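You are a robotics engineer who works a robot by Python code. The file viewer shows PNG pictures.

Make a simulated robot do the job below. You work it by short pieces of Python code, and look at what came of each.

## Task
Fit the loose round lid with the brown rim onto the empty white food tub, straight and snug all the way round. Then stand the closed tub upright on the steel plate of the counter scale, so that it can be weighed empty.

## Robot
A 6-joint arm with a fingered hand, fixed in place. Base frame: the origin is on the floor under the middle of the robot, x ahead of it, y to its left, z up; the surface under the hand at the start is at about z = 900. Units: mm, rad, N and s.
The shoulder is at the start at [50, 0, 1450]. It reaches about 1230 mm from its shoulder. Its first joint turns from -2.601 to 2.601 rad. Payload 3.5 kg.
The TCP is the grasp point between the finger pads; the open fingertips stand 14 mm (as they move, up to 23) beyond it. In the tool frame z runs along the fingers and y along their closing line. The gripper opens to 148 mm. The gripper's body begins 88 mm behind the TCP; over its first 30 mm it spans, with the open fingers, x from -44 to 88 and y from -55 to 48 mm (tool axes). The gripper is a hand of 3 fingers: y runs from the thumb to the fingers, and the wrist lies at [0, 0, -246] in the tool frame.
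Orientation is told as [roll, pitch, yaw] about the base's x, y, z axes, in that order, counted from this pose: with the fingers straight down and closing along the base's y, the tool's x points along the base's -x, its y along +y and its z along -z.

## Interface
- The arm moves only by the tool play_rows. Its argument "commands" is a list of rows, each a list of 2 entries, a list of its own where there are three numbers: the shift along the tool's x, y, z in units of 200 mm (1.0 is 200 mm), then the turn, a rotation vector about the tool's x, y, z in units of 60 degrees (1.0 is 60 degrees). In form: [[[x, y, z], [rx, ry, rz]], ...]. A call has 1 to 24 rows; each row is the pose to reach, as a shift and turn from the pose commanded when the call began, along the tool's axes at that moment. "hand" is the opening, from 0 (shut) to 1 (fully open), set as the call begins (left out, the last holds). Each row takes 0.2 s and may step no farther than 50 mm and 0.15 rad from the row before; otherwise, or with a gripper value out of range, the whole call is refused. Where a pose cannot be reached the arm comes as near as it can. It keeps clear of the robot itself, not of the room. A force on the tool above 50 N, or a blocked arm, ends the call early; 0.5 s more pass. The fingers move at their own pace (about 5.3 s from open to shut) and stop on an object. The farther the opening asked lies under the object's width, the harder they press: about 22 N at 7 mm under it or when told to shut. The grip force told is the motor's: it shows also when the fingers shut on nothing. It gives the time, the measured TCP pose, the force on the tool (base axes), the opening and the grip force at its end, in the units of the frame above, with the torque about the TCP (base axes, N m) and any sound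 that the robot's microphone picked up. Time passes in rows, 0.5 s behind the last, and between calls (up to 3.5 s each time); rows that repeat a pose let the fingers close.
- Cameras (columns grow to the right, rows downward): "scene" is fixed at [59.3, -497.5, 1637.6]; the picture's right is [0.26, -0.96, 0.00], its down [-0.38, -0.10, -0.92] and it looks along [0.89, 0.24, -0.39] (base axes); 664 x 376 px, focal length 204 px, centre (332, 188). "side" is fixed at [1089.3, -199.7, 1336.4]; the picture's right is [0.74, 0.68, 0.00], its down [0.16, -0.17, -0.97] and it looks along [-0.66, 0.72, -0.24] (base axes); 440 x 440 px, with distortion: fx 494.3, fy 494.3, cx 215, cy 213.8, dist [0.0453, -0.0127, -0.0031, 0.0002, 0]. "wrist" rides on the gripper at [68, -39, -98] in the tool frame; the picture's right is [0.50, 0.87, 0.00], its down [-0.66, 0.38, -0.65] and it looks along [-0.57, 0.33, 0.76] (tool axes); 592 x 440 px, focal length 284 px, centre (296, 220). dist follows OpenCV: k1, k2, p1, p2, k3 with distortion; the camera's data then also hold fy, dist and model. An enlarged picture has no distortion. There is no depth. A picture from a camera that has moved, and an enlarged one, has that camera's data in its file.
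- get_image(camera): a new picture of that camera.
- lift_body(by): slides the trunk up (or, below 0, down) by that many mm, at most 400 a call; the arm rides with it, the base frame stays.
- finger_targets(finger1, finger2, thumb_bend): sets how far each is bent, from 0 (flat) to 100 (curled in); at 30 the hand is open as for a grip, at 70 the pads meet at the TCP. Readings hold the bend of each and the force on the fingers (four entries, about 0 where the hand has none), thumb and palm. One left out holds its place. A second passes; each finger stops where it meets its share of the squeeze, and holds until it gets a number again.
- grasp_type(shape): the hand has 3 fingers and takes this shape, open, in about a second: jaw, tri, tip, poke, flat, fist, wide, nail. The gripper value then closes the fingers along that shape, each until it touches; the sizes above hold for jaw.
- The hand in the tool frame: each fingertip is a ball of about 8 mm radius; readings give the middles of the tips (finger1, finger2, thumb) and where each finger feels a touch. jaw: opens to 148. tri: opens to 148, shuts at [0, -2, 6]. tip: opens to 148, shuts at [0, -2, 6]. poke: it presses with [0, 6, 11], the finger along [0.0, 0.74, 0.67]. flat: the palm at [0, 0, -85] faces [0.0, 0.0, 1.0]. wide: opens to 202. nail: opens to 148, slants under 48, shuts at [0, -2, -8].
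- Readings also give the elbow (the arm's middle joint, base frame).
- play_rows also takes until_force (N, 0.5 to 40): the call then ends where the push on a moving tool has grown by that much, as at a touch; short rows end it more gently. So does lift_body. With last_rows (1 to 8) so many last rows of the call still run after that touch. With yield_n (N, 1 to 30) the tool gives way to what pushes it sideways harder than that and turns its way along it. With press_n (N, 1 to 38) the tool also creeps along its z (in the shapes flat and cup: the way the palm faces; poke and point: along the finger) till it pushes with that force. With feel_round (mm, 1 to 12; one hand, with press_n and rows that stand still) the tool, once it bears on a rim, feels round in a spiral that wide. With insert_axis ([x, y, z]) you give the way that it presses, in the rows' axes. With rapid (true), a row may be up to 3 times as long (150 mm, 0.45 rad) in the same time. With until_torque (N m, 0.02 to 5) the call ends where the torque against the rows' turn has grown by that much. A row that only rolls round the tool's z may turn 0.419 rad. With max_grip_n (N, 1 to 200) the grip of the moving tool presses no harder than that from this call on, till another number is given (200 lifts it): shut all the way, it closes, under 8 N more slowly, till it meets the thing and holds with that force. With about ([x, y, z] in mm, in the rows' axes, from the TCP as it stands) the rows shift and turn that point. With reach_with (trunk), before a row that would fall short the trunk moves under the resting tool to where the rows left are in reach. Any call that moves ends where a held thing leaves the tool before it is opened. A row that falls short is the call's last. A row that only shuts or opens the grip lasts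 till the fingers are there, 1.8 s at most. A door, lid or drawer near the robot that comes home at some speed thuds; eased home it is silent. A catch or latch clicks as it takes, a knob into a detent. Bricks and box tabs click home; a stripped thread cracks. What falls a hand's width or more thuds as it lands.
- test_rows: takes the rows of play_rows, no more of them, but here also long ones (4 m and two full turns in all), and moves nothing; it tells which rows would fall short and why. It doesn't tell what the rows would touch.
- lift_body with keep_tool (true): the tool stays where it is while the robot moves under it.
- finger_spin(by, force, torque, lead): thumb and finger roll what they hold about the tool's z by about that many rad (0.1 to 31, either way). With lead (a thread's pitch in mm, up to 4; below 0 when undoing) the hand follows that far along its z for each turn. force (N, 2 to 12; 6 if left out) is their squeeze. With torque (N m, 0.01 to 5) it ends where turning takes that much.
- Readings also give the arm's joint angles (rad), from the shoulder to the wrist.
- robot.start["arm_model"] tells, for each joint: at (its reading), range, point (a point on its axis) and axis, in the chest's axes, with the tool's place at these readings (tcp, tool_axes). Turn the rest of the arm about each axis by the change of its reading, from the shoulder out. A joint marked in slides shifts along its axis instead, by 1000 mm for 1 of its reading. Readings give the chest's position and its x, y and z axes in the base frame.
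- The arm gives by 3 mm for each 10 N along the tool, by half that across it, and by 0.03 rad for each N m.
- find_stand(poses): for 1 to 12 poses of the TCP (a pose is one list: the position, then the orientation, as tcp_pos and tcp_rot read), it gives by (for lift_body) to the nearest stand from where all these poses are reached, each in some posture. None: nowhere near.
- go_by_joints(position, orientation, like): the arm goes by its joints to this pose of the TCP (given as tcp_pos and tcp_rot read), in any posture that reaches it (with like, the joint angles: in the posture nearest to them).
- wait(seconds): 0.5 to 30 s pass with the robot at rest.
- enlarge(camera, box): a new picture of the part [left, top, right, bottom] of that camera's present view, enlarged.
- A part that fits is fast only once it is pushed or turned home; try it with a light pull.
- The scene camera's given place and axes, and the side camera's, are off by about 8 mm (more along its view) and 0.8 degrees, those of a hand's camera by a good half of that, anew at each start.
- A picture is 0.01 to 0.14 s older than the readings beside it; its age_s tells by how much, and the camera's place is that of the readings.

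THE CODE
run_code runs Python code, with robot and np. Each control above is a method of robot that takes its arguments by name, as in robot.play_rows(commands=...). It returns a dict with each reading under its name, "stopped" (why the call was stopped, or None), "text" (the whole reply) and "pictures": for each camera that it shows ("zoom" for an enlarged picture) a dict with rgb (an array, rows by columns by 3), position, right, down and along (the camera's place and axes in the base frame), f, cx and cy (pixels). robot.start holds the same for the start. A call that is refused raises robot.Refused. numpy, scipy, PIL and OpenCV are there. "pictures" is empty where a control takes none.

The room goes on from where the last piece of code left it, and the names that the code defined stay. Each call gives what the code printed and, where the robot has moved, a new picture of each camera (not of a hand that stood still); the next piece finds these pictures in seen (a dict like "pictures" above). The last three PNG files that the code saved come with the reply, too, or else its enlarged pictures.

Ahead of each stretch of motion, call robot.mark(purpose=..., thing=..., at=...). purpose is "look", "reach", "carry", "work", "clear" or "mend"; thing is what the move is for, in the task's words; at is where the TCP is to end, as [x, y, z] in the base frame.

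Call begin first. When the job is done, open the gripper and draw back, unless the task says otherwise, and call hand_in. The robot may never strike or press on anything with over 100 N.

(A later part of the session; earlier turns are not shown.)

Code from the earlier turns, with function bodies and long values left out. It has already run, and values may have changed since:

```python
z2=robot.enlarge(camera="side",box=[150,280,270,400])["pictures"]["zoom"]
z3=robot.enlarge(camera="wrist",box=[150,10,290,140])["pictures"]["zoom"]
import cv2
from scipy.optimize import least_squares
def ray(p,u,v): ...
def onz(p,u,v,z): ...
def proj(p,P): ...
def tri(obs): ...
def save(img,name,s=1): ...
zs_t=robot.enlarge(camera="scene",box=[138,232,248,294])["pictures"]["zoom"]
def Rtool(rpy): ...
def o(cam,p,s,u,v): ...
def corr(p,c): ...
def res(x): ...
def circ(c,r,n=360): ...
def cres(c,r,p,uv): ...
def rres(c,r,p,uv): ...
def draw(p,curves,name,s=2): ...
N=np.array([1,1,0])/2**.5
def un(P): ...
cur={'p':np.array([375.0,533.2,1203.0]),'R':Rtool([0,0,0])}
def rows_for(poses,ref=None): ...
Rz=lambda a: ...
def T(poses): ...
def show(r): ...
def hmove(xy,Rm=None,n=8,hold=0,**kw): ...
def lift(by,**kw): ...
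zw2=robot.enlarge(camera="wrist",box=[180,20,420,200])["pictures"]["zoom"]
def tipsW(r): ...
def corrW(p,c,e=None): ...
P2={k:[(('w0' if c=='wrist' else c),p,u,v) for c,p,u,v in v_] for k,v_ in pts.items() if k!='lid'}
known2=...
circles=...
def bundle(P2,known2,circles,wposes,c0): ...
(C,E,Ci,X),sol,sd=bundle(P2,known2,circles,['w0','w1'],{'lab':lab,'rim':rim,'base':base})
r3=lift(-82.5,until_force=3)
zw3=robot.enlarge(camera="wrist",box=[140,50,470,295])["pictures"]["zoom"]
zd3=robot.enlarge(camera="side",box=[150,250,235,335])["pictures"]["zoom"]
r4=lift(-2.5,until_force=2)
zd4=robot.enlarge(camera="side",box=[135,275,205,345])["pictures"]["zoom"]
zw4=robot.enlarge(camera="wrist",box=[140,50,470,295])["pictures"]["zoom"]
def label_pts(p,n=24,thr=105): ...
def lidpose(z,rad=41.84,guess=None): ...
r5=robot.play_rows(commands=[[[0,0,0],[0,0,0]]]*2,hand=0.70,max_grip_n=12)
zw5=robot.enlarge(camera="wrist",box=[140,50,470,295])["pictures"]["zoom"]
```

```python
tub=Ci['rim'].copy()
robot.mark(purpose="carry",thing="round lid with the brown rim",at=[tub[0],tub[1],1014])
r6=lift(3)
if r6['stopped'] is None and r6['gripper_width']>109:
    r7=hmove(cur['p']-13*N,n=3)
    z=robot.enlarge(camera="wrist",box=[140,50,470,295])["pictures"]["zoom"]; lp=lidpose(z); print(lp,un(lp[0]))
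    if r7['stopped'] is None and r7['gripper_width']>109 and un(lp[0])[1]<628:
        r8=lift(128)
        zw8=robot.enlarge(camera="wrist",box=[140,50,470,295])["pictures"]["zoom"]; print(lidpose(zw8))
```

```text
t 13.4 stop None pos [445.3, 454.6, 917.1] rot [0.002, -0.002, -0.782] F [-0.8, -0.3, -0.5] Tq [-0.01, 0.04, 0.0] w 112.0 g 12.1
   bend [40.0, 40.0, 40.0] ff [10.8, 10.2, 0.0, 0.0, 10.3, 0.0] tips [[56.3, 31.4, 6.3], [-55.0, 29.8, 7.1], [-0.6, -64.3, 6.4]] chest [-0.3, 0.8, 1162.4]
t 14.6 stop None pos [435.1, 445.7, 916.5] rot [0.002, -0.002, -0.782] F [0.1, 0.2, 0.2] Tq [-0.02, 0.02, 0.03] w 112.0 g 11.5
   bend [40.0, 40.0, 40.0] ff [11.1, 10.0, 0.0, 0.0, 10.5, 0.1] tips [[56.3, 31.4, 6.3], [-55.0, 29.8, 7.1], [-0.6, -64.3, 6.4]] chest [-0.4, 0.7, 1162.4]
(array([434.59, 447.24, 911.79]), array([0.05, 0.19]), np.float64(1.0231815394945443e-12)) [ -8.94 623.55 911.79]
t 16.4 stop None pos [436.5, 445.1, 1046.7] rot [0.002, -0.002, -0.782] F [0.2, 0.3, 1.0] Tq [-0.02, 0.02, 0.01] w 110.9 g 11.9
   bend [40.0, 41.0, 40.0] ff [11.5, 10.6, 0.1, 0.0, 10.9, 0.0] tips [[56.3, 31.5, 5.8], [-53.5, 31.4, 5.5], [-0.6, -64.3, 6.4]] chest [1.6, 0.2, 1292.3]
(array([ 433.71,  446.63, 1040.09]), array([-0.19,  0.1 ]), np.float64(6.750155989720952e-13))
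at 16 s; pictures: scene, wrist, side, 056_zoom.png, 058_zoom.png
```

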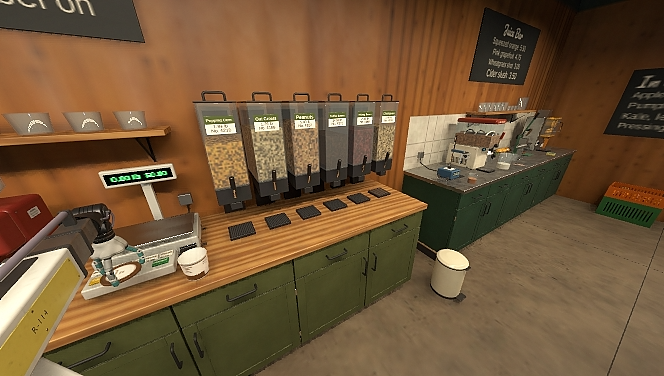

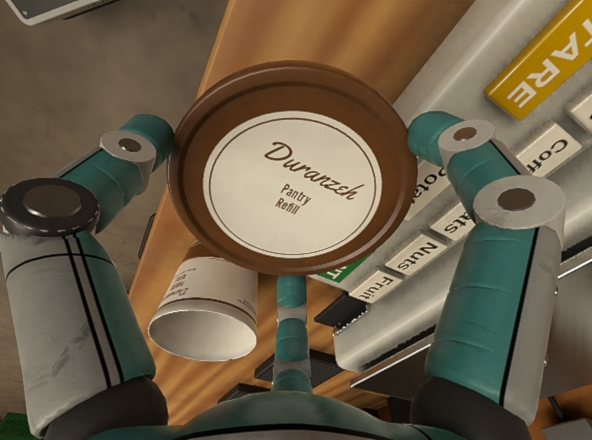

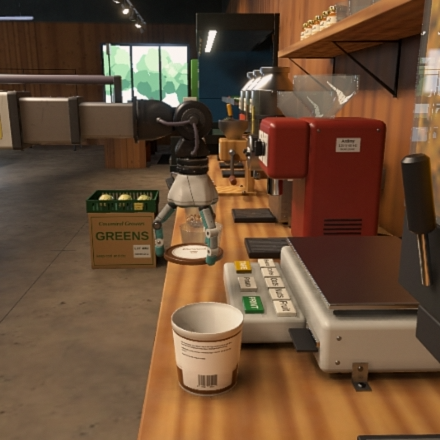

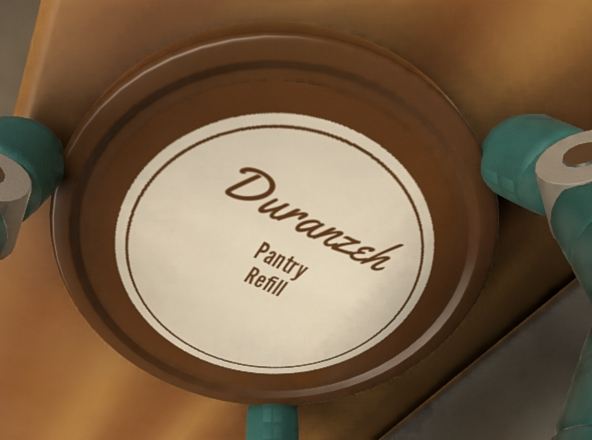

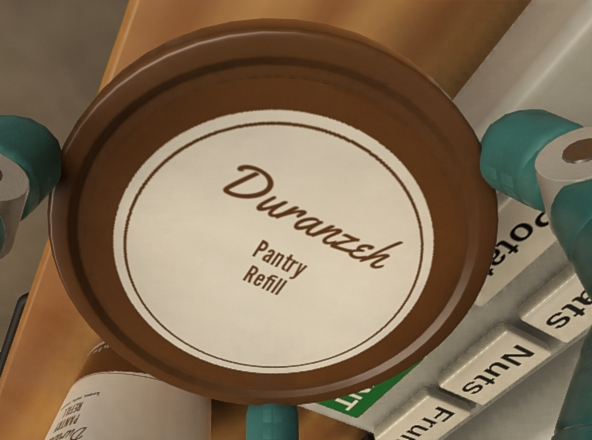

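```python
zw8t=robot.enlarge(camera="wrist",box=[135,265,275,370])["pictures"]["zoom"]
zd8=robot.enlarge(camera="side",box=[145,200,245,300])["pictures"]["zoom"]
lp8=lidpose(zw8)[0]
print(zw8['position'],zw8t['position'],seen['wrist']['position'])
draw(corrW(zw8t,C['wrist']),[circ(tub[:3],tub[3],120)],'a.png')
draw(corr(zd8,C['side']),[circ(lp8,41.84,90),circ(lp8+[0,0,1.5],57.7,90),circ(lp8-[0,0,8],57.7,90)],'b.png')
```

```text
[ 359.9  466.5 1142.7] [ 359.9  466.5 1142.7] [ 359.9  466.5 1142.7]
at 16 s; pictures: a.png, b.png
```

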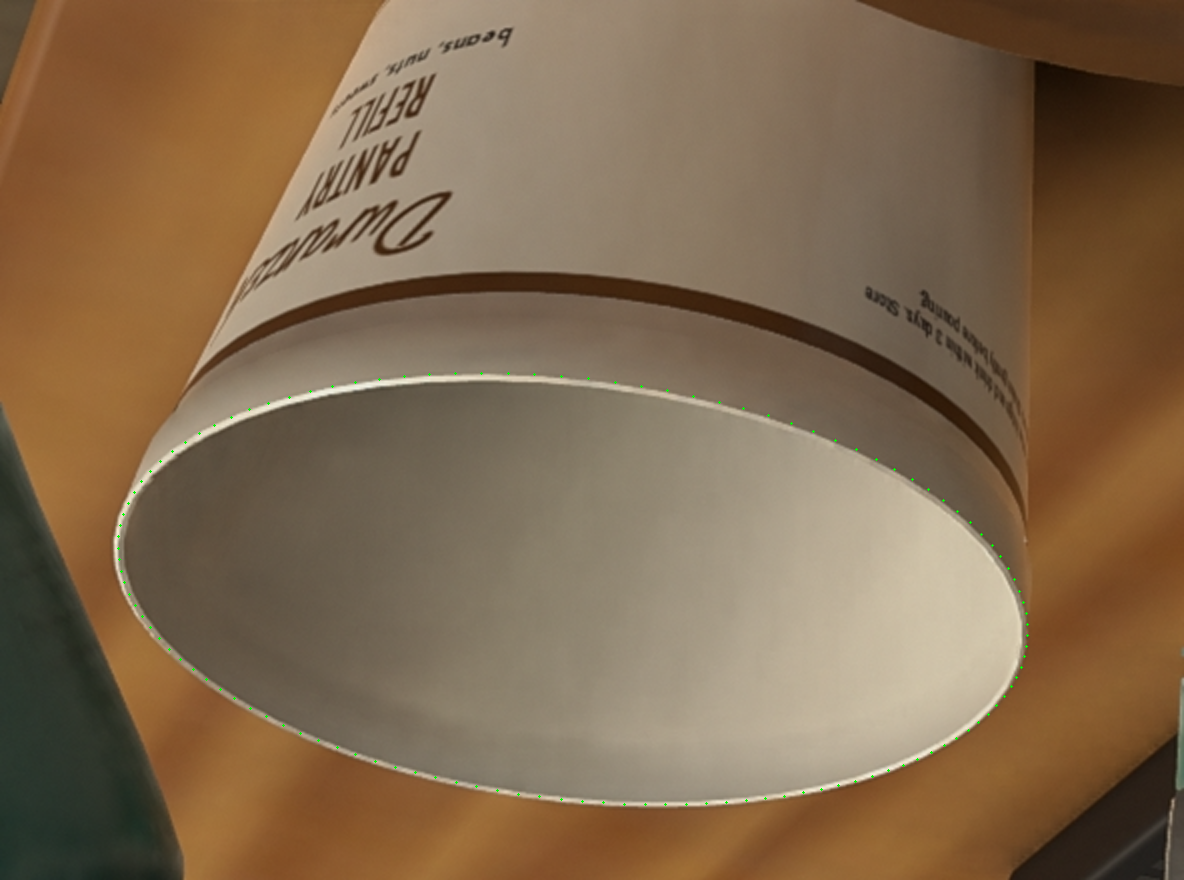

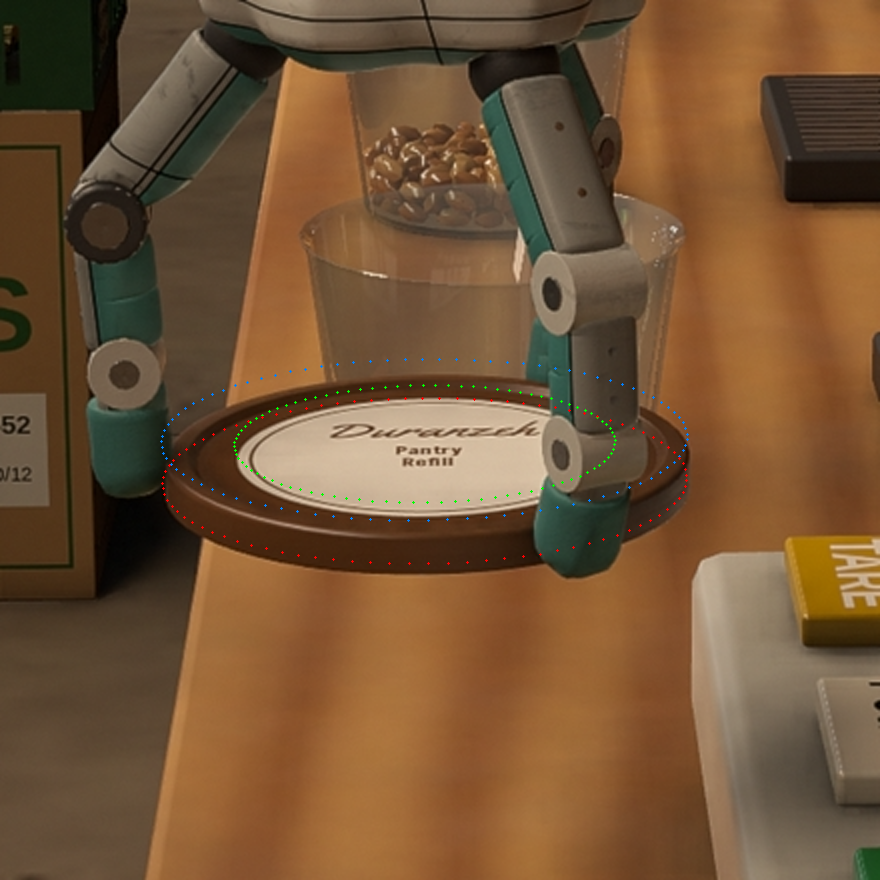

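```python
def bundle(P2,known2,circles,wposes,c0,ties=()):
    names=list(P2); cn=list(circles)
    def unpack(x):
        C={'scene':x[:6],'side':x[6:12],'wrist':x[12:18]}; i=18
        E={w:x[i+6*k:i+6*k+6] for k,w in enumerate(wposes)}; i+=6*len(wposes)
        Ci={n:x[i+4*k:i+4*k+4] for k,n in enumerate(cn)}; i+=4*len(cn)
        return C,E,Ci,dict(zip(names,x[i:].reshape(-1,3)))
    def res(x):
        C,E,Ci,X=unpack(x); r=[]; cache={}
        def cam(c,p):
            if id(p) not in cache: cache[id(p)]=corr(p,C[c]) if c in C else corrW(p,C['wrist'],E[c])
            return cache[id(p)]
        sg=lambda c:{'scene':0.001,'side':0.0005}.get(c,0.0015)
        for n in names:
            for c,p,u,v in P2[n]: r+=list((proj(cam(c,p),X[n])[0]-[u,v])/p['f']/sg(c)/1.5)
        for P,(c,p,u,v) in known2: r+=list((proj(cam(c,p),P)[0]-[u,v])/p['f']*np.linalg.norm(P-p['position'])/1.2)
        for n in cn:
            for c,p,uv in circles[n]: r+=list(pxres(cam(c,p),uv,Ci[n])/p['f']/sg(c))
        r+=list((Ci['rim'][:2]-Ci['base'][:2])/0.3)
        for a,b in ties: r.append((Ci[a][3]-Ci[b][3])/0.03)
        r.append((Ci['base'][2]-900.5)/1)
        for c in C:
            k=1 if c!='wrist' else .6
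            r+=list(C[c][:3]/(8*k))+list(C[c][3:]/(0.012*k))
        for w in E: r+=list(E[w][:3]/0.6)+list(E[w][3:]/0.002)
        return np.array(r)
    x0=np.r_[C['scene'],C['side'],C['wrist'],np.zeros(6*len(wposes)),np.concatenate([c0[n] for n in cn]),np.concatenate([X[n] for n in names])]
    sol=least_squares(res,x0,x_scale='jac',max_nfev=30)
    cov=np.linalg.inv(sol.jac.T@sol.jac)
    return unpack(sol.x),sol,unpack(np.sqrt(np.diag(cov)))
def pxres(q,uv,ci):
    uv=np.asarray(uv,float)
    def f(uv):
        d=q['along']+np.outer((uv[:,0]-q['cx'])/q['f'],q['right'])+np.outer((uv[:,1]-q['cy'])/q['f'],q['down'])
        P=q['position']+d*((ci[2]-q['position'][2])/d[:,2])[:,None]
        return np.linalg.norm(P[:,:2]-ci[:2],axis=1)-ci[3]
    f0=f(uv); return f0/(np.hypot(f(uv+[.5,0])-f0,f(uv+[0,.5])-f0)*2)
circles2={k:list(v) for k,v in circles.items()}
circles2['lab']+= [('w3',zw3,label_pts(zw3,8)),('w4',zw4,label_pts(zw4,8))]
circles2['rim'].append(('w8',zw8t,np.array([(113,548),(200,432),(500,373),(800,426),(960,510),(1026,635),(940,750),(660,807),(330,749),(170,655)])/2))
circles2['lab8']=[('w8',zw8,label_pts(zw8,8)),('side',zd8,np.array([(237,457),(430,398),(430,516),(300,502),(300,414),(520,406),(520,508)])/2)]
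known3=known2+[(tipsW(r8)[2],o('side',zd8,2,129,461)),(tipsW(r8)[1],o('side',zd8,2,579,539)),(tipsW(r4)[2],o('side',zd4,2,354,494)),(tipsW(r3)[2],o('side',zd3,2,137,651))]
(C,E,Ci,X),sol,sd=bundle(P2,known3,circles2,['w0','w1','w3','w4','w8'],dict(Ci,lab8=np.r_[lp8,41.84]),ties=[('lab','lab8')])
for c in C: print(c,C[c][:3],np.degrees(C[c][3:]))
print(E); print(Ci); print(sd[2]); print({k:X[k] for k in('pFL','pFR','pBL','pBR','gFL')}); print(sol.cost,len(sol.fun),np.abs(sol.fun).max())
print(cur)
```

```text
scene [ 4.28  6.7  -7.78] [ 0.65 -0.46 -0.47]
side [-0.89  6.42 -2.65] [0.05 0.06 0.4 ]
wrist [ 0.72 -0.18 -6.96] [0.1  0.46 0.09]
{'w0': array([ 0.01, -0.1 ,  0.24, -0.  , -0.  , -0.  ]), 'w1': array([ 0.06, -0.3 ,  0.25,  0.  ,  0.  , -0.  ]), 'w3': array([-0.4 ,  0.41,  0.19,  0.  ,  0.  ,  0.  ]), 'w4': array([-0.48,  0.53,  0.09,  0.  ,  0.  ,  0.  ]), 'w8': array([ 0.82, -0.53, -0.69, -0.  , -0.  ,  0.  ])}
{'lab': array([445.01, 460.86, 907.27,  41.91]), 'rim': array([ 607.42,  305.41, 1005.92,   54.44]), 'base': array([607.74, 305.41, 900.65,  45.81]), 'lab8': array([ 435.09,  446.53, 1038.15,   41.92])}
{'lab': array([0.81, 0.77, 0.66, 0.16]), 'rim': array([0.94, 1.01, 0.53, 0.18]), 'base': array([0.92, 1.  , 0.62, 0.33]), 'lab8': array([0.85, 0.79, 0.46, 0.16])}
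{'pFL': array([ 478.41,  696.35, 1022.57]), 'pFR': array([ 736.99,  438.57, 1021.76]), 'pBL': array([ 648.87,  866.71, 1024.87]), 'pBR': array([ 909.11,  612.74, 1021.63]), 'gFL': array([539.18, 470.27, 967.59])}
51.022004728969016 247 3.357222683033061
{'p': array([ 435.01,  445.91, 1046.7 ]), 'R': array([[-0.71,  0.71,  0.  ],
       [ 0.71,  0.71,  0.  ],
       [ 0.  ,  0.  , -1.  ]])}
at 16 s; pictures: none, as the robot has not moved
```

```python
tub=Ci['rim'].copy()
tgt=cur['p'][:2]+tub[:2]-Ci['lab8'][:2]
robot.mark(purpose="carry",thing="round lid with the brown rim",at=[tgt[0],tgt[1],1014])
r9=hmove(tgt,n=10)
if r9['stopped'] is None and r9['gripper_width']>108: r10=lift(-18)
zw10=robot.enlarge(camera="wrist",box=[140,30,470,295])["pictures"]["zoom"]
zd10=robot.enlarge(camera="side",box=[155,260,260,365])["pictures"]["zoom"]
zs10=robot.enlarge(camera="scene",box=[138,222,248,284])["pictures"]["zoom"]
lp10=lidpose(zw10,41.92); print(lp10)
save(zw10['rgb'],'a.png',2)
draw(corr(zd10,C['side']),[circ(tub[:3],tub[3],90),circ(lp10[0],41.92,90),circ(lp10[0]-[0,0,7.5],57.7,90)],'b.png')
draw(corr(zs10,C['scene']),[circ(tub[:3],tub[3],90),circ(lp10[0],41.92,90),circ(lp10[0]-[0,0,7.5],57.7,90)],'c.png')
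```

```text
t 18.8 stop None pos [606.9, 305.5, 1045.4] rot [0.002, -0.002, -0.782] F [0.2, -0.1, -0.1] Tq [-0.01, 0.0, -0.03] w 111.0 g 12.6
   bend [40.0, 41.0, 40.0] ff [11.0, 11.0, 0.1, 0.0, 10.9, 0.1] tips [[56.3, 31.5, 5.8], [-54.3, 30.6, 5.8], [-0.6, -64.3, 6.4]] chest [-0.1, 0.7, 1291.0]
t 19.5 stop None pos [607.5, 303.1, 1026.9] rot [0.002, -0.002, -0.782] F [-1.3, -0.2, -1.2] Tq [0.02, 0.0, 0.0] w 110.8 g 12.6
   bend [40.0, 41.0, 40.0] ff [11.5, 10.5, 0.1, 0.0, 11.0, 0.0] tips [[56.3, 31.5, 5.8], [-54.3, 30.6, 5.8], [-0.6, -64.3, 6.4]] chest [-0.2, 0.2, 1272.6]
(array([ 605.03,  306.19, 1020.84]), array([-0.36,  0.18]), np.float64(4.476419235288631e-13))
at 20 s; pictures: scene, wrist, side, a.png, b.png, c.png
```

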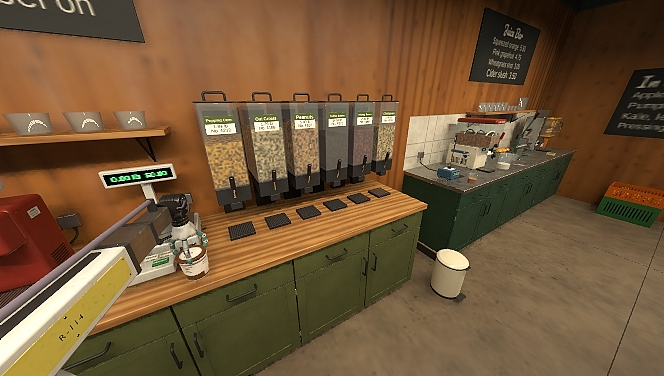

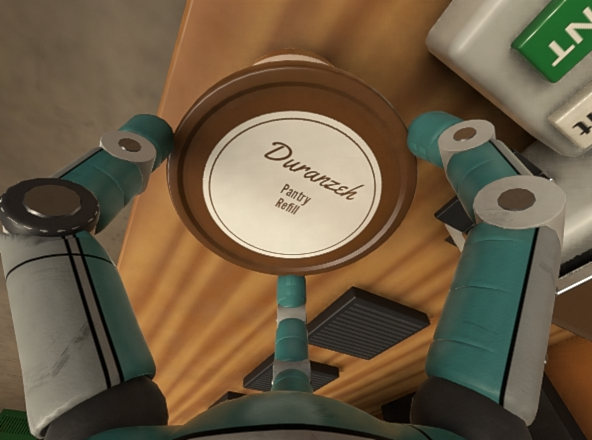

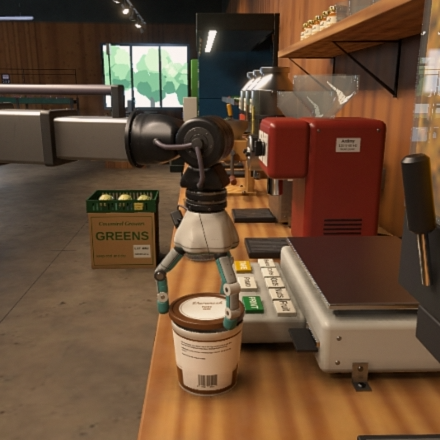

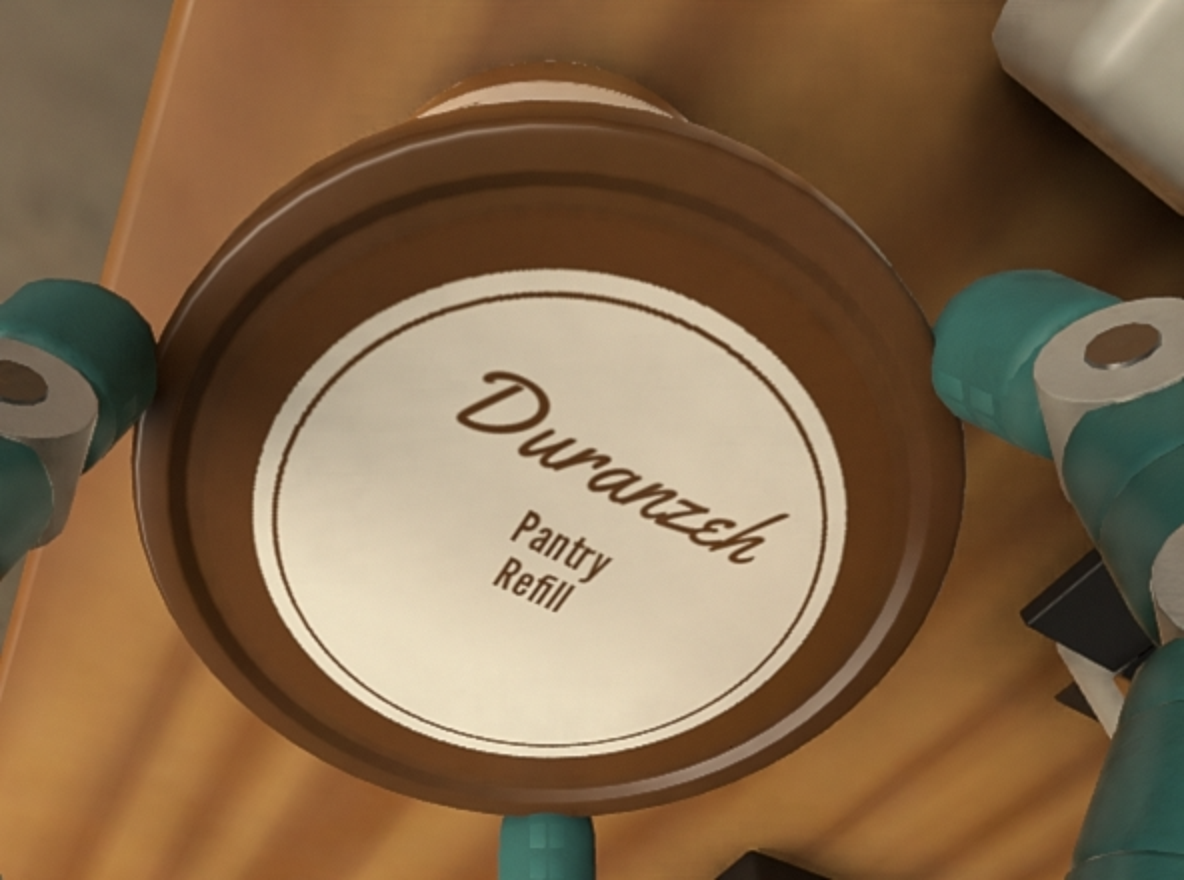

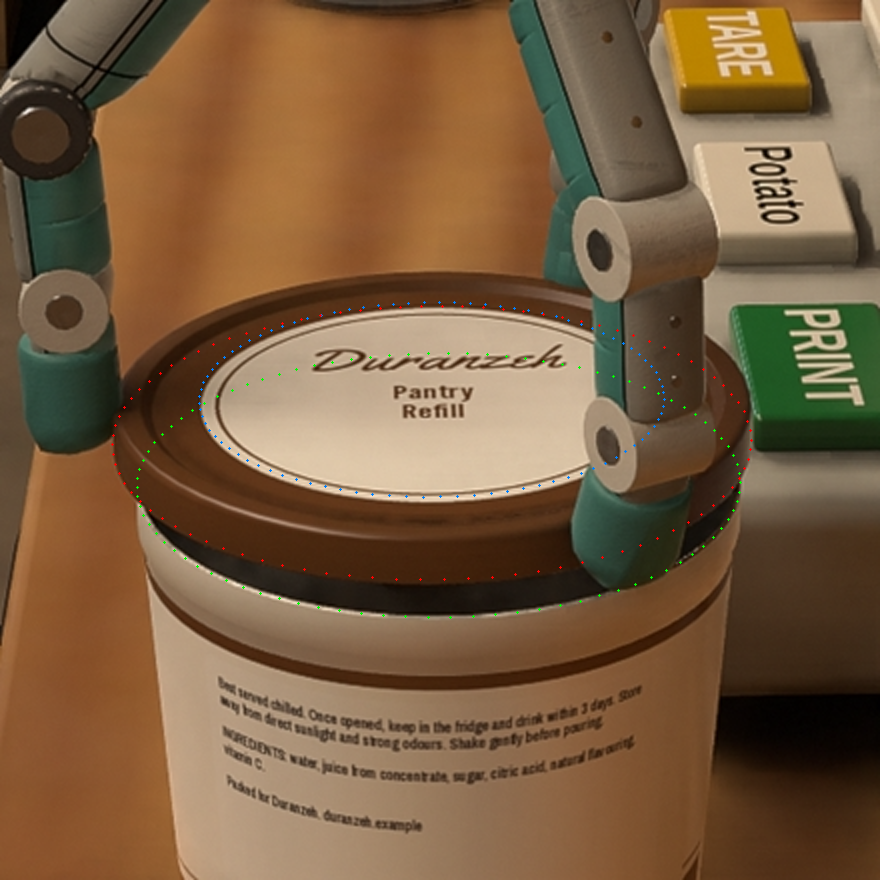

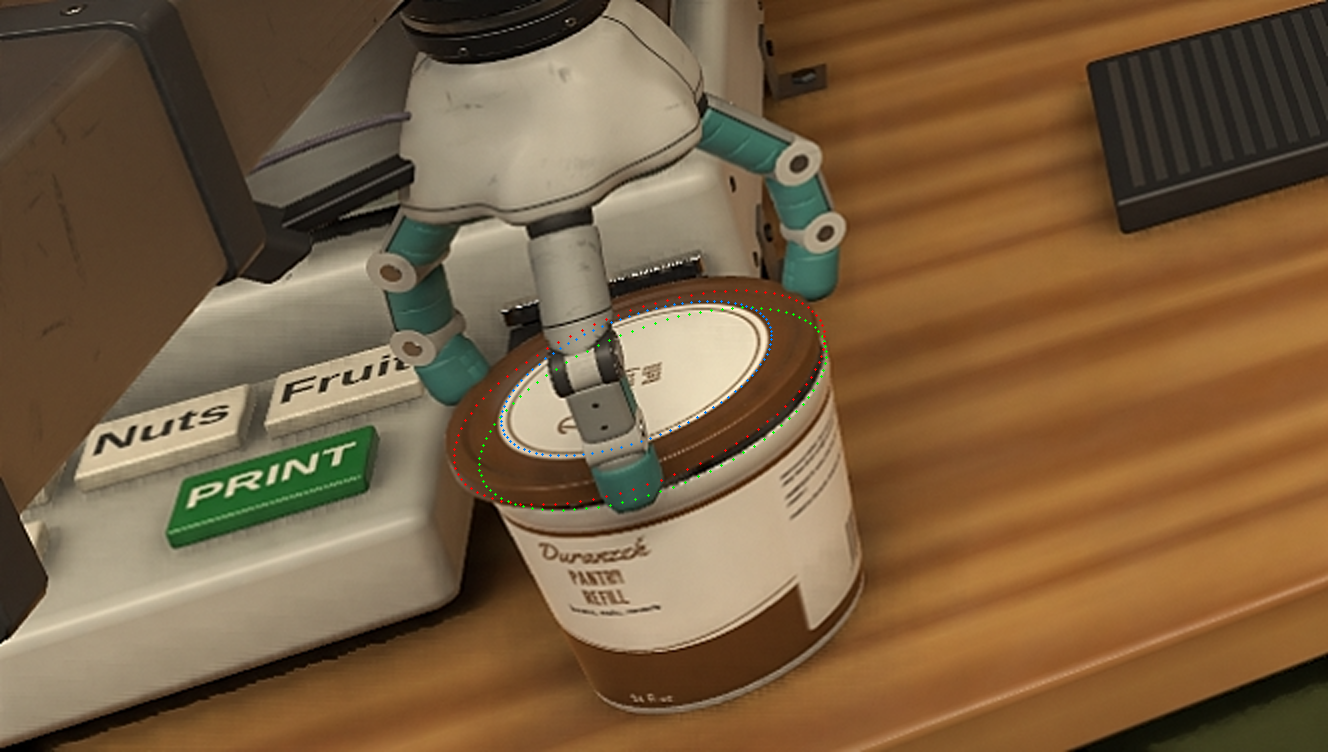

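```python
from scipy.ndimage import map_coordinates, gaussian_filter
def edges(q,ci,ch=2,w=8,sign=-1,n=180,minamp=8,ridge=False):
    g=gaussian_filter(q['rgb'][:,:,ch].astype(float),0.7)
    P=proj(q,circ(ci[:3],ci[3],n)); t=np.roll(P,-1,0)-np.roll(P,1,0); t/=np.linalg.norm(t,axis=1)[:,None]
    nr=np.c_[t[:,1],-t[:,0]]; nr*=np.sign(((P-P.mean(0))*nr).sum(1))[:,None]
    s=np.arange(-w,w+.01,.1); out=[]
    for p,m in zip(P,nr):
        v=map_coordinates(g,[p[1]-.5+s*m[1],p[0]-.5+s*m[0]],order=3,mode='nearest')
        d=np.gradient(v,s)*sign; i=np.argmax(d)
        if d[i]>minamp and 0<i<len(s)-1: out.append(p+s[i]*m)
    return np.array(out)
def fit2(obs,x0):
    s=least_squares(lambda x:np.concatenate([pxres(q,uv,np.r_[x[:3],x[3+i]]) for i,(q,uv) in enumerate(obs)]),np.r_[x0[:3],[x0[3]]*len(obs)],loss='cauchy',f_scale=.4)
    return s.x,np.median(np.abs(s.fun))
qd=corr(zd10,C['side']); qs=corr(zs10,C['scene']); c0=np.r_[lp10[0]-[0,0,.8],41.9]
ed=edges(qd,c0,w=4,minamp=20); es=edges(qs,c0,w=3,minamp=20)
L10=fit2([(qd,ed),(qs,es)],c0); print('lid',L10,un(L10[0][:3]))
# the tub's brown band (upper edge), front half only
def front(q,uv,ci):
    P=np.array([onz(q,u,v,ci[2]) for u,v in uv]); d=q['position'][:2]-ci[:2]; d/=np.linalg.norm(d)
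    return uv[(P[:,:2]-ci[:2])@d>10]
qd0=corr(z2,C['side']); qs0=corr(zs_t,C['scene'])
ed0=edges(qd0,tub,w=2.5,minamp=6); es0=edges(qs0,tub,w=2.5,minamp=6)
T10=fit2([(qd0,ed0),(qs0,es0)],tub); print('tub',T10,un(T10[0][:3]))
print('offset',un(T10[0][:3]-L10[0][:3]))
def drawuv(p,uv,curves,name,s=3,crop=None):
    im=cv2.resize(np.ascontiguousarray(p['rgb']).astype(np.uint8),None,fx=s,fy=s,interpolation=cv2.INTER_CUBIC)
    for q in uv*s: cv2.circle(im,(int(q[0]),int(q[1])),1,(255,0,0),-1)
    for Cc in curves:
        for q in proj(p,Cc)*s: cv2.circle(im,(int(q[0]),int(q[1])),1,(0,255,0),-1)
    if crop: im=im[crop[1]*s:crop[3]*s,crop[0]*s:crop[2]*s]
    save(im,name)
drawuv(qs0,es0,[circ(T10[0][:3],T10[0][4],90)],'a.png',5,(225,80,435,215))
drawuv(qs,es,[circ(L10[0][:3],L10[0][4],90)],'b.png',5,(215,130,425,275))
qw=corrW(zw10,C['wrist'])
draw(qw,[circ(Ci['base'][:3],Ci['base'][3],120)],'c.png')
```

```text
lid (array([ 604.44,  307.28, 1019.31,   41.94,   41.79]), np.float64(0.329914809980048)) [ 210.12  644.68 1019.31]
tub (array([ 607.41,  305.67, 1005.79,   54.89,   54.67]), np.float64(0.26967300146470624)) [ 213.36  645.65 1005.79]
offset [  3.24   0.96 -13.53]
at 20 s; pictures: a.png, b.png, c.png
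```

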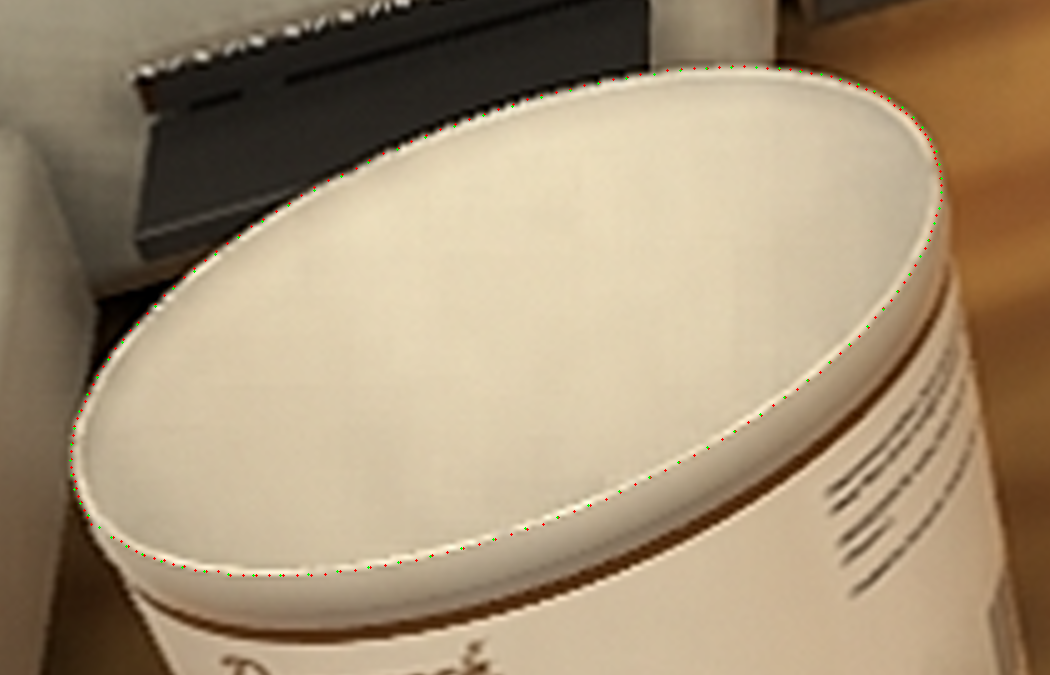

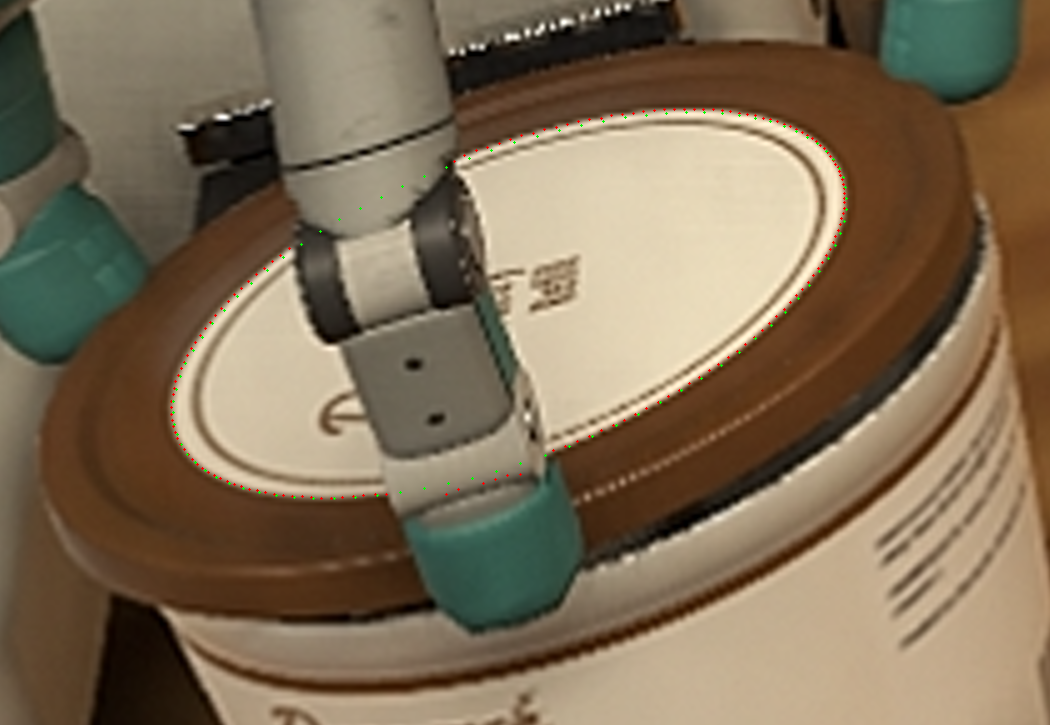

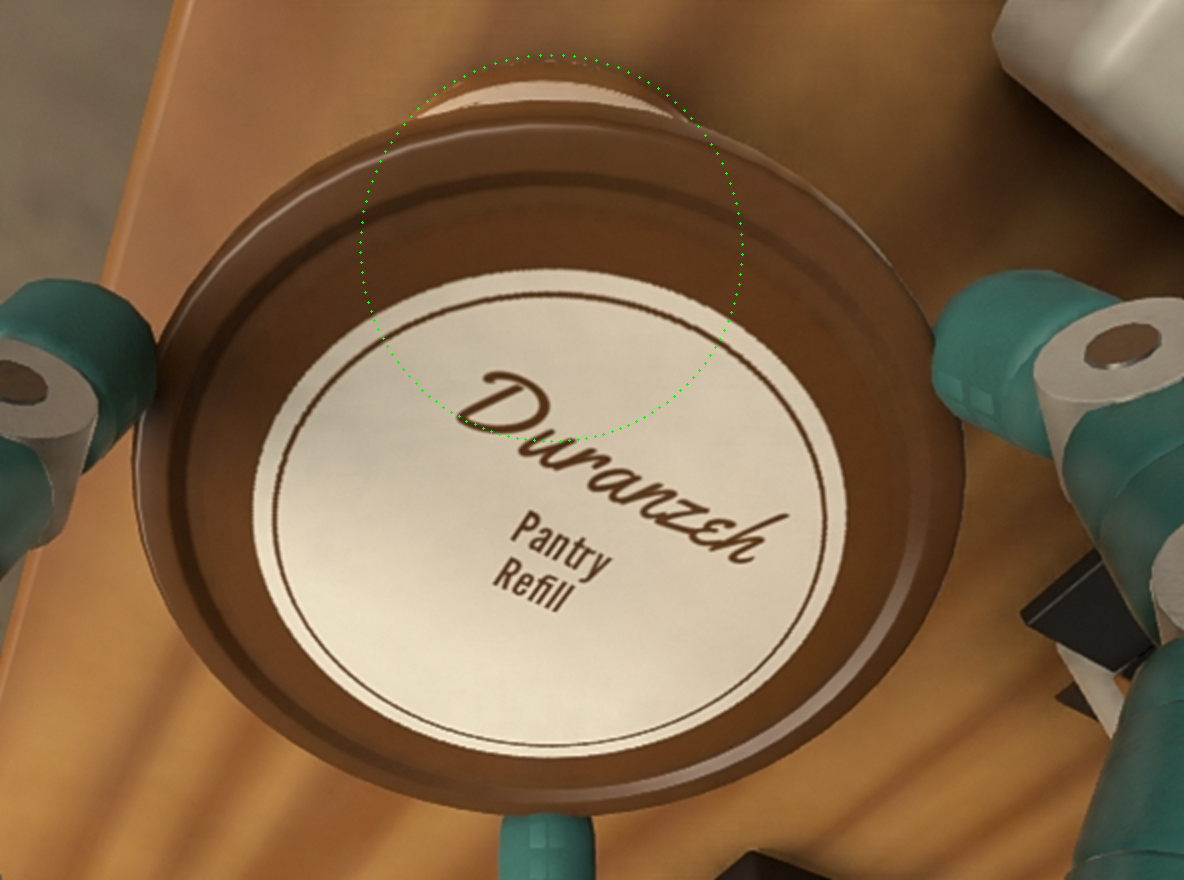

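```python
tub=np.r_[T10[0][:3],54.6]
def measure(c0):
    zd=robot.enlarge(camera="side",box=[155,270,260,375])["pictures"]["zoom"]
    zs=robot.enlarge(camera="scene",box=[138,222,248,284])["pictures"]["zoom"]
    zw=robot.enlarge(camera="wrist",box=[140,30,470,295])["pictures"]["zoom"]
    qd=corr(zd,C['side']); qs=corr(zs,C['scene'])
    try: lp=lidpose(zw,41.92)
    except Exception as e: lp=None
    c0=np.r_[c0[:3],41.9]
    for w in (5,3):
        L=fit2([(qd,edges(qd,c0,w=w,minamp=22)),(qs,edges(qs,c0,w=w-1,minamp=22))],c0); c0=np.r_[L[0][:3],41.9]
    print('lid',L,'tub-lid',tub[:3]-L[0][:3],'wrist',lp)
    return L[0],zd,zs,zw
robot.mark(purpose="carry",thing="round lid with the brown rim",at=[610.2,303.3,1014])
r11=hmove(cur['p'][:2]+[2.9,-1.5],n=1)
L11,zd,zs,zw=measure(L10[0][:3]+[2.9,-1.5,0])
if np.linalg.norm(L11[:2]-tub[:2])<1.1:
    r12=lift(-16,until_force=4); print(r12['text'])
    L12,zd,zs,zw=measure(np.r_[L11[:2],r12['chest position'][2]-253.3])
save(zd['rgb'],'a.png',2);save(zs['rgb'],'b.png',2);save(zw['rgb'],'c.png',1.5)
```

```text
t 20.0 stop None pos [609.8, 302.7, 1027.6] rot [0.002, -0.002, -0.782] F [0.8, 0.1, -0.9] Tq [0.0, -0.04, 0.01] w 110.8 g 12.0
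   bend [40.0, 41.0, 40.0] ff [11.5, 10.5, 0.1, 0.0, 10.9, 0.0] tips [[56.3, 31.5, 5.8], [-54.3, 30.6, 5.8], [-0.6, -64.3, 6.4]] chest [-0.2, -0.3, 1272.9]
lid (array([ 606.73,  306.04, 1019.5 ,   41.92,   41.83]), np.float64(0.15718385782584127)) tub-lid [  0.68  -0.37 -13.72] wrist (array([ 607.16,  304.78, 1019.6 ]), array([-0.29,  0.06]), np.float64(7.602807272633072e-13))
t 21.4 stop the force on the tool changed by as much as was asked; the commanded pose is now the measured one pos [609.2, 303.2, 1019.3] rot [0.003, -0.004, -0.782] F [0.8, 0.3, -0.5] Tq [-0.02, 0.02, -0.01] w 110.4 g 11.8
   bend [40.0, 41.0, 40.0] ff [11.1, 10.5, 0.0, 0.0, 11.2, 0.1] tips [[56.3, 31.5, 5.8], [-54.3, 30.6, 5.8], [0.1, -64.5, 7.2]] chest [-0.7, -0.5, 1265.0]
clock: 21.4
tcp_pos: [609.2, 303.2, 1019.3]
tcp_rot: [0.003, -0.004, -0.782]
wrist_force: [0.8, 0.3, -0.5]
ft_torque: [-0.02, 0.02, -0.01]
gripper_width: 110.4
grip_force: 11.8
shape: jaw
bend: [40.0, 41.0, 40.0]
finger forces: [11.1, 10.5, 0.0, 0.0, 11.2, 0.1]
fingertips: [[56.3, 31.5, 5.8], [-54.3, 30.6, 5.8], [0.1, -64.5, 7.2]]
touch: [[51.9, 28.1, 5.2], [-49.6, 27.1, 6.7], [0.8, -58.9, 5.2]]
joint angles: [-0.497, 0.0, 0.098, 0.098, -0.003, -1.566, -0.291]
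elbow: [524.2, 256.2, 1263.5]
trunk travel left (down, up): [-780.0, 190.0]
chest position: [-0.7, -0.5, 1265.0]
chest axes: [[1.0, 0.0, 0.0], [0.0, 1.0, -0.0001], [0.0, 0.0001, 1.0]]
stopped: the force on the tool changed by as much as was asked; the commanded pose is now the measured one
lid (array([ 606.28,  305.12, 1012.26,   40.76,   41.86]), np.float64(0.5627791339189084)) tub-lid [ 1.13  0.55 -6.48] wrist (array([ 606.51,  305.03, 1012.67]), array([-1.23,  0.58]), np.float64(2.6290081223123707e-13))
at 21 s; pictures: scene, wrist, side, a.png, b.png, c.png
```

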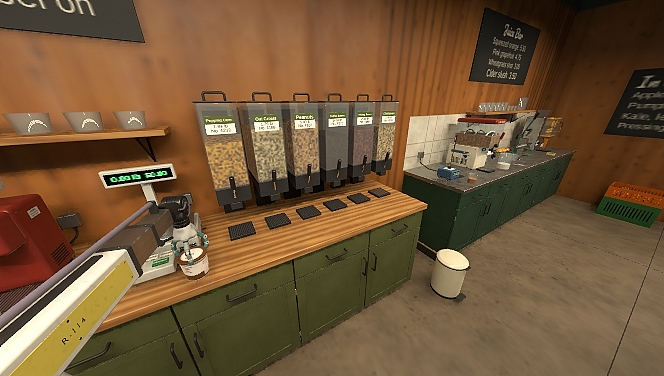

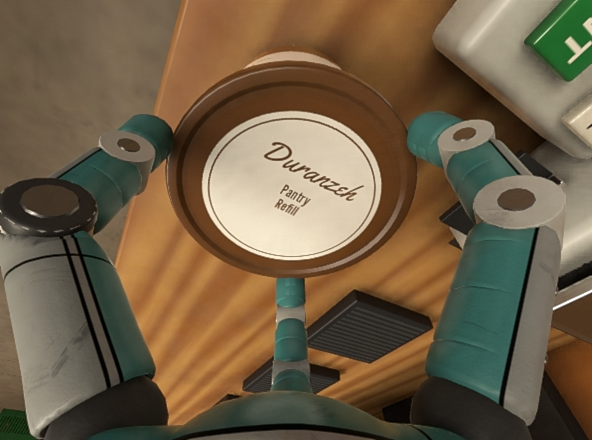

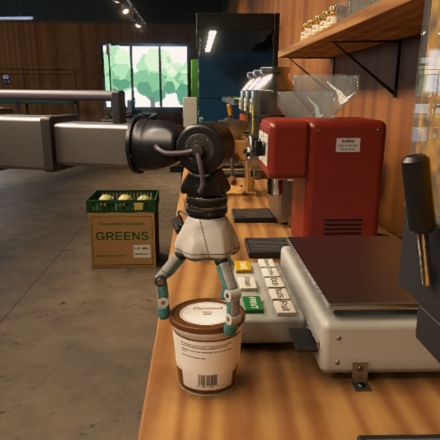

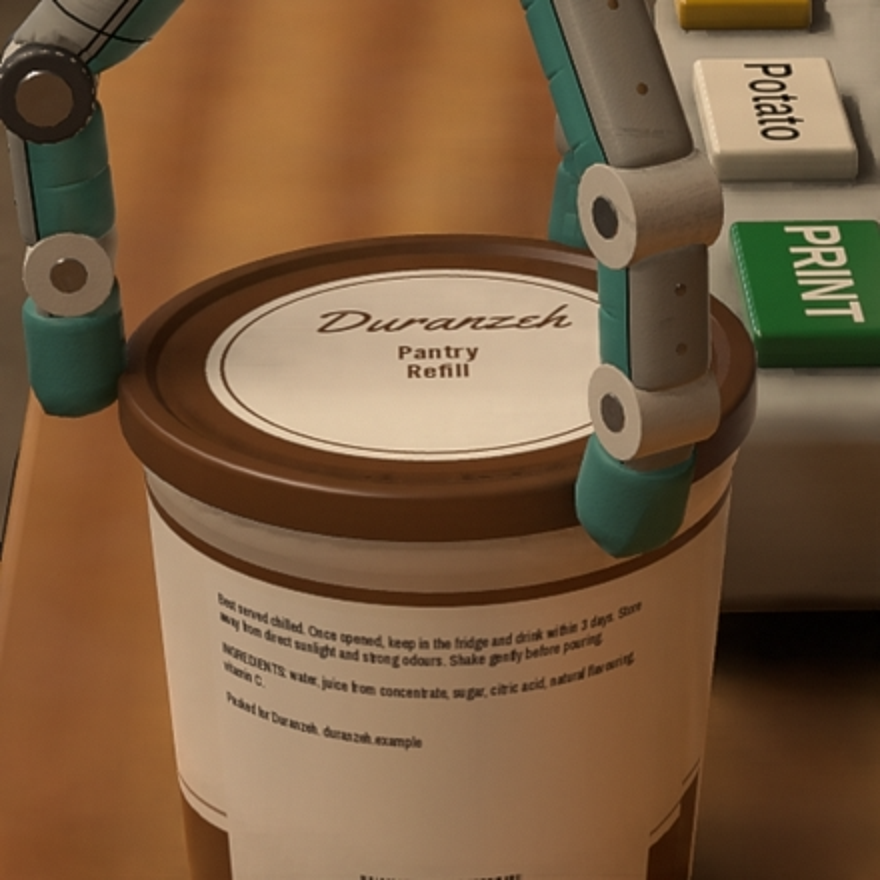

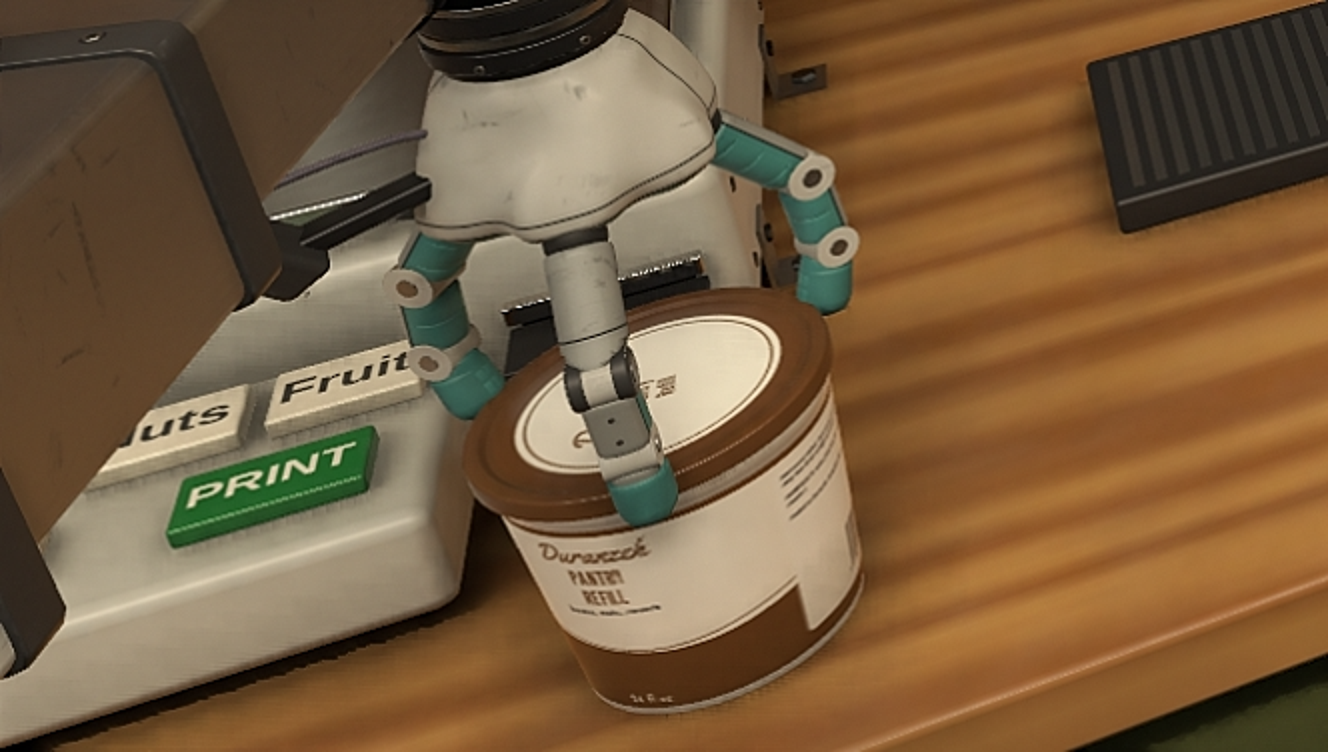

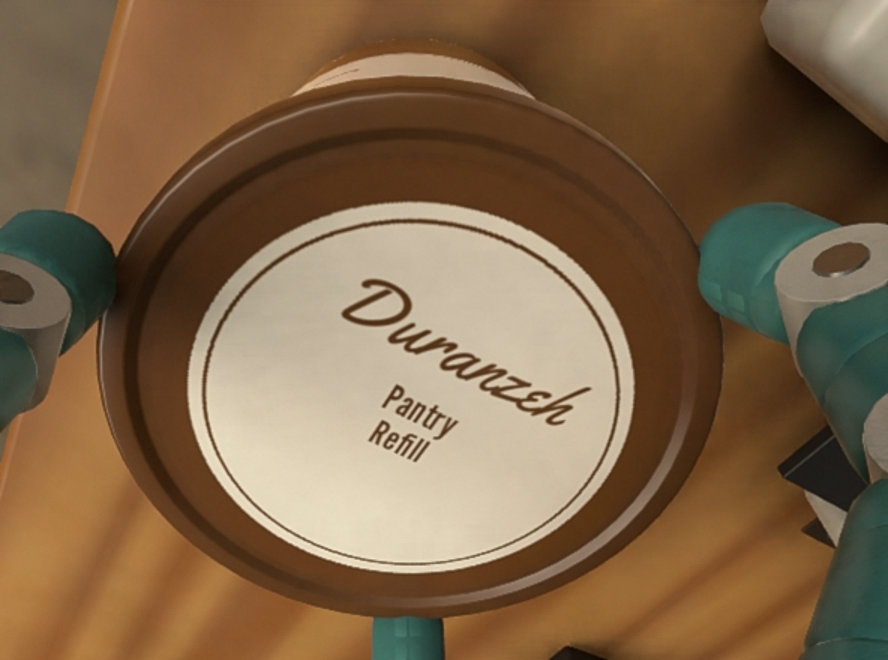

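```python
def pxres_t(q,uv,c,nx,ny,r):
    n=np.array([nx,ny,1.]);n/=np.linalg.norm(n)
    def f(uv):
        d=q['along']+np.outer((uv[:,0]-q['cx'])/q['f'],q['right'])+np.outer((uv[:,1]-q['cy'])/q['f'],q['down'])
        P=q['position']+d*(((c-q['position'])@n)/(d@n))[:,None]
        return np.linalg.norm(P-c,axis=1)-r
    f0=f(uv); return f0/(np.hypot(f(uv+[.5,0])-f0,f(uv+[0,.5])-f0)*2)
def lab_edges(q,c0,w):
    # bright label to brown lid only
    g=gaussian_filter(q['rgb'][:,:,2].astype(float),0.6); rr=gaussian_filter(q['rgb'][:,:,0].astype(float),0.6)
    P=proj(q,circ(c0[:3],41.9,180)); t=np.roll(P,-1,0)-np.roll(P,1,0); t/=np.linalg.norm(t,axis=1)[:,None]
    nr=np.c_[t[:,1],-t[:,0]]; nr*=np.sign(((P-P.mean(0))*nr).sum(1))[:,None]
    s=np.arange(-w-3,w+3.01,.1); out=[]
    for p,m in zip(P,nr):
        co=[p[1]-.5+s*m[1],p[0]-.5+s*m[0]]
        v=map_coordinates(g,co,order=1,mode='nearest'); vr=map_coordinates(rr,co,order=1,mode='nearest')
        br=np.where(v>85)[0]
        if len(br)==0 or br[-1]>len(s)-30 or br[-1]<20: continue
        i=br[-1]; hi=v[i-20:i].max(); lo=v[i+15:i+29].mean()
        if lo/vr[i+15:i+29].mean()>.5 or hi<110: continue
        j=np.where(v>(hi+lo)/2)[0][-1]; out.append(p+(s[j]+.05)*m)
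    return np.array(out)
def measure(c0,tilt=True):
    zd=robot.enlarge(camera="side",box=[155,270,260,375])["pictures"]["zoom"]
    zs=robot.enlarge(camera="scene",box=[138,222,248,284])["pictures"]["zoom"]
    zw=robot.enlarge(camera="wrist",box=[140,30,470,295])["pictures"]["zoom"]
    qd=corr(zd,C['side']); qs=corr(zs,C['scene'])
    try: lp=lidpose(zw,41.92)[:2]
    except Exception as e: lp=None
    obs=[(qd,lab_edges(qd,c0,7)),(qs,lab_edges(qs,c0,4))]
    s=least_squares(lambda x:np.concatenate([pxres_t(q,uv,x[:3],x[3],x[4],x[5]) for q,uv in obs]),np.r_[c0[:3],0,0,41.9],loss='soft_l1',f_scale=.3)
    print('lid',s.x[:3],'tilt',np.degrees(s.x[3:5]),'r',s.x[5].round(2),'n',[len(u) for _,u in obs],'res',np.median(np.abs(s.fun)).round(2),'tub-lid',tub[:3]-s.x[:3],'wrist',lp)
    return s.x,zd,zs,zw
L12,zd,zs,zw=measure(L12)
```

```text
lid [ 606.76  305.88 1012.06] tilt [-1.24  0.34] r 41.83 n [131, 125] res 0.1 tub-lid [ 0.65 -0.21 -6.28] wrist (array([ 606.54,  305.02, 1012.63]), array([-1.23,  0.55]))
at 21 s; pictures: 077_zoom.png, 078_zoom.png, 079_zoom.png
```

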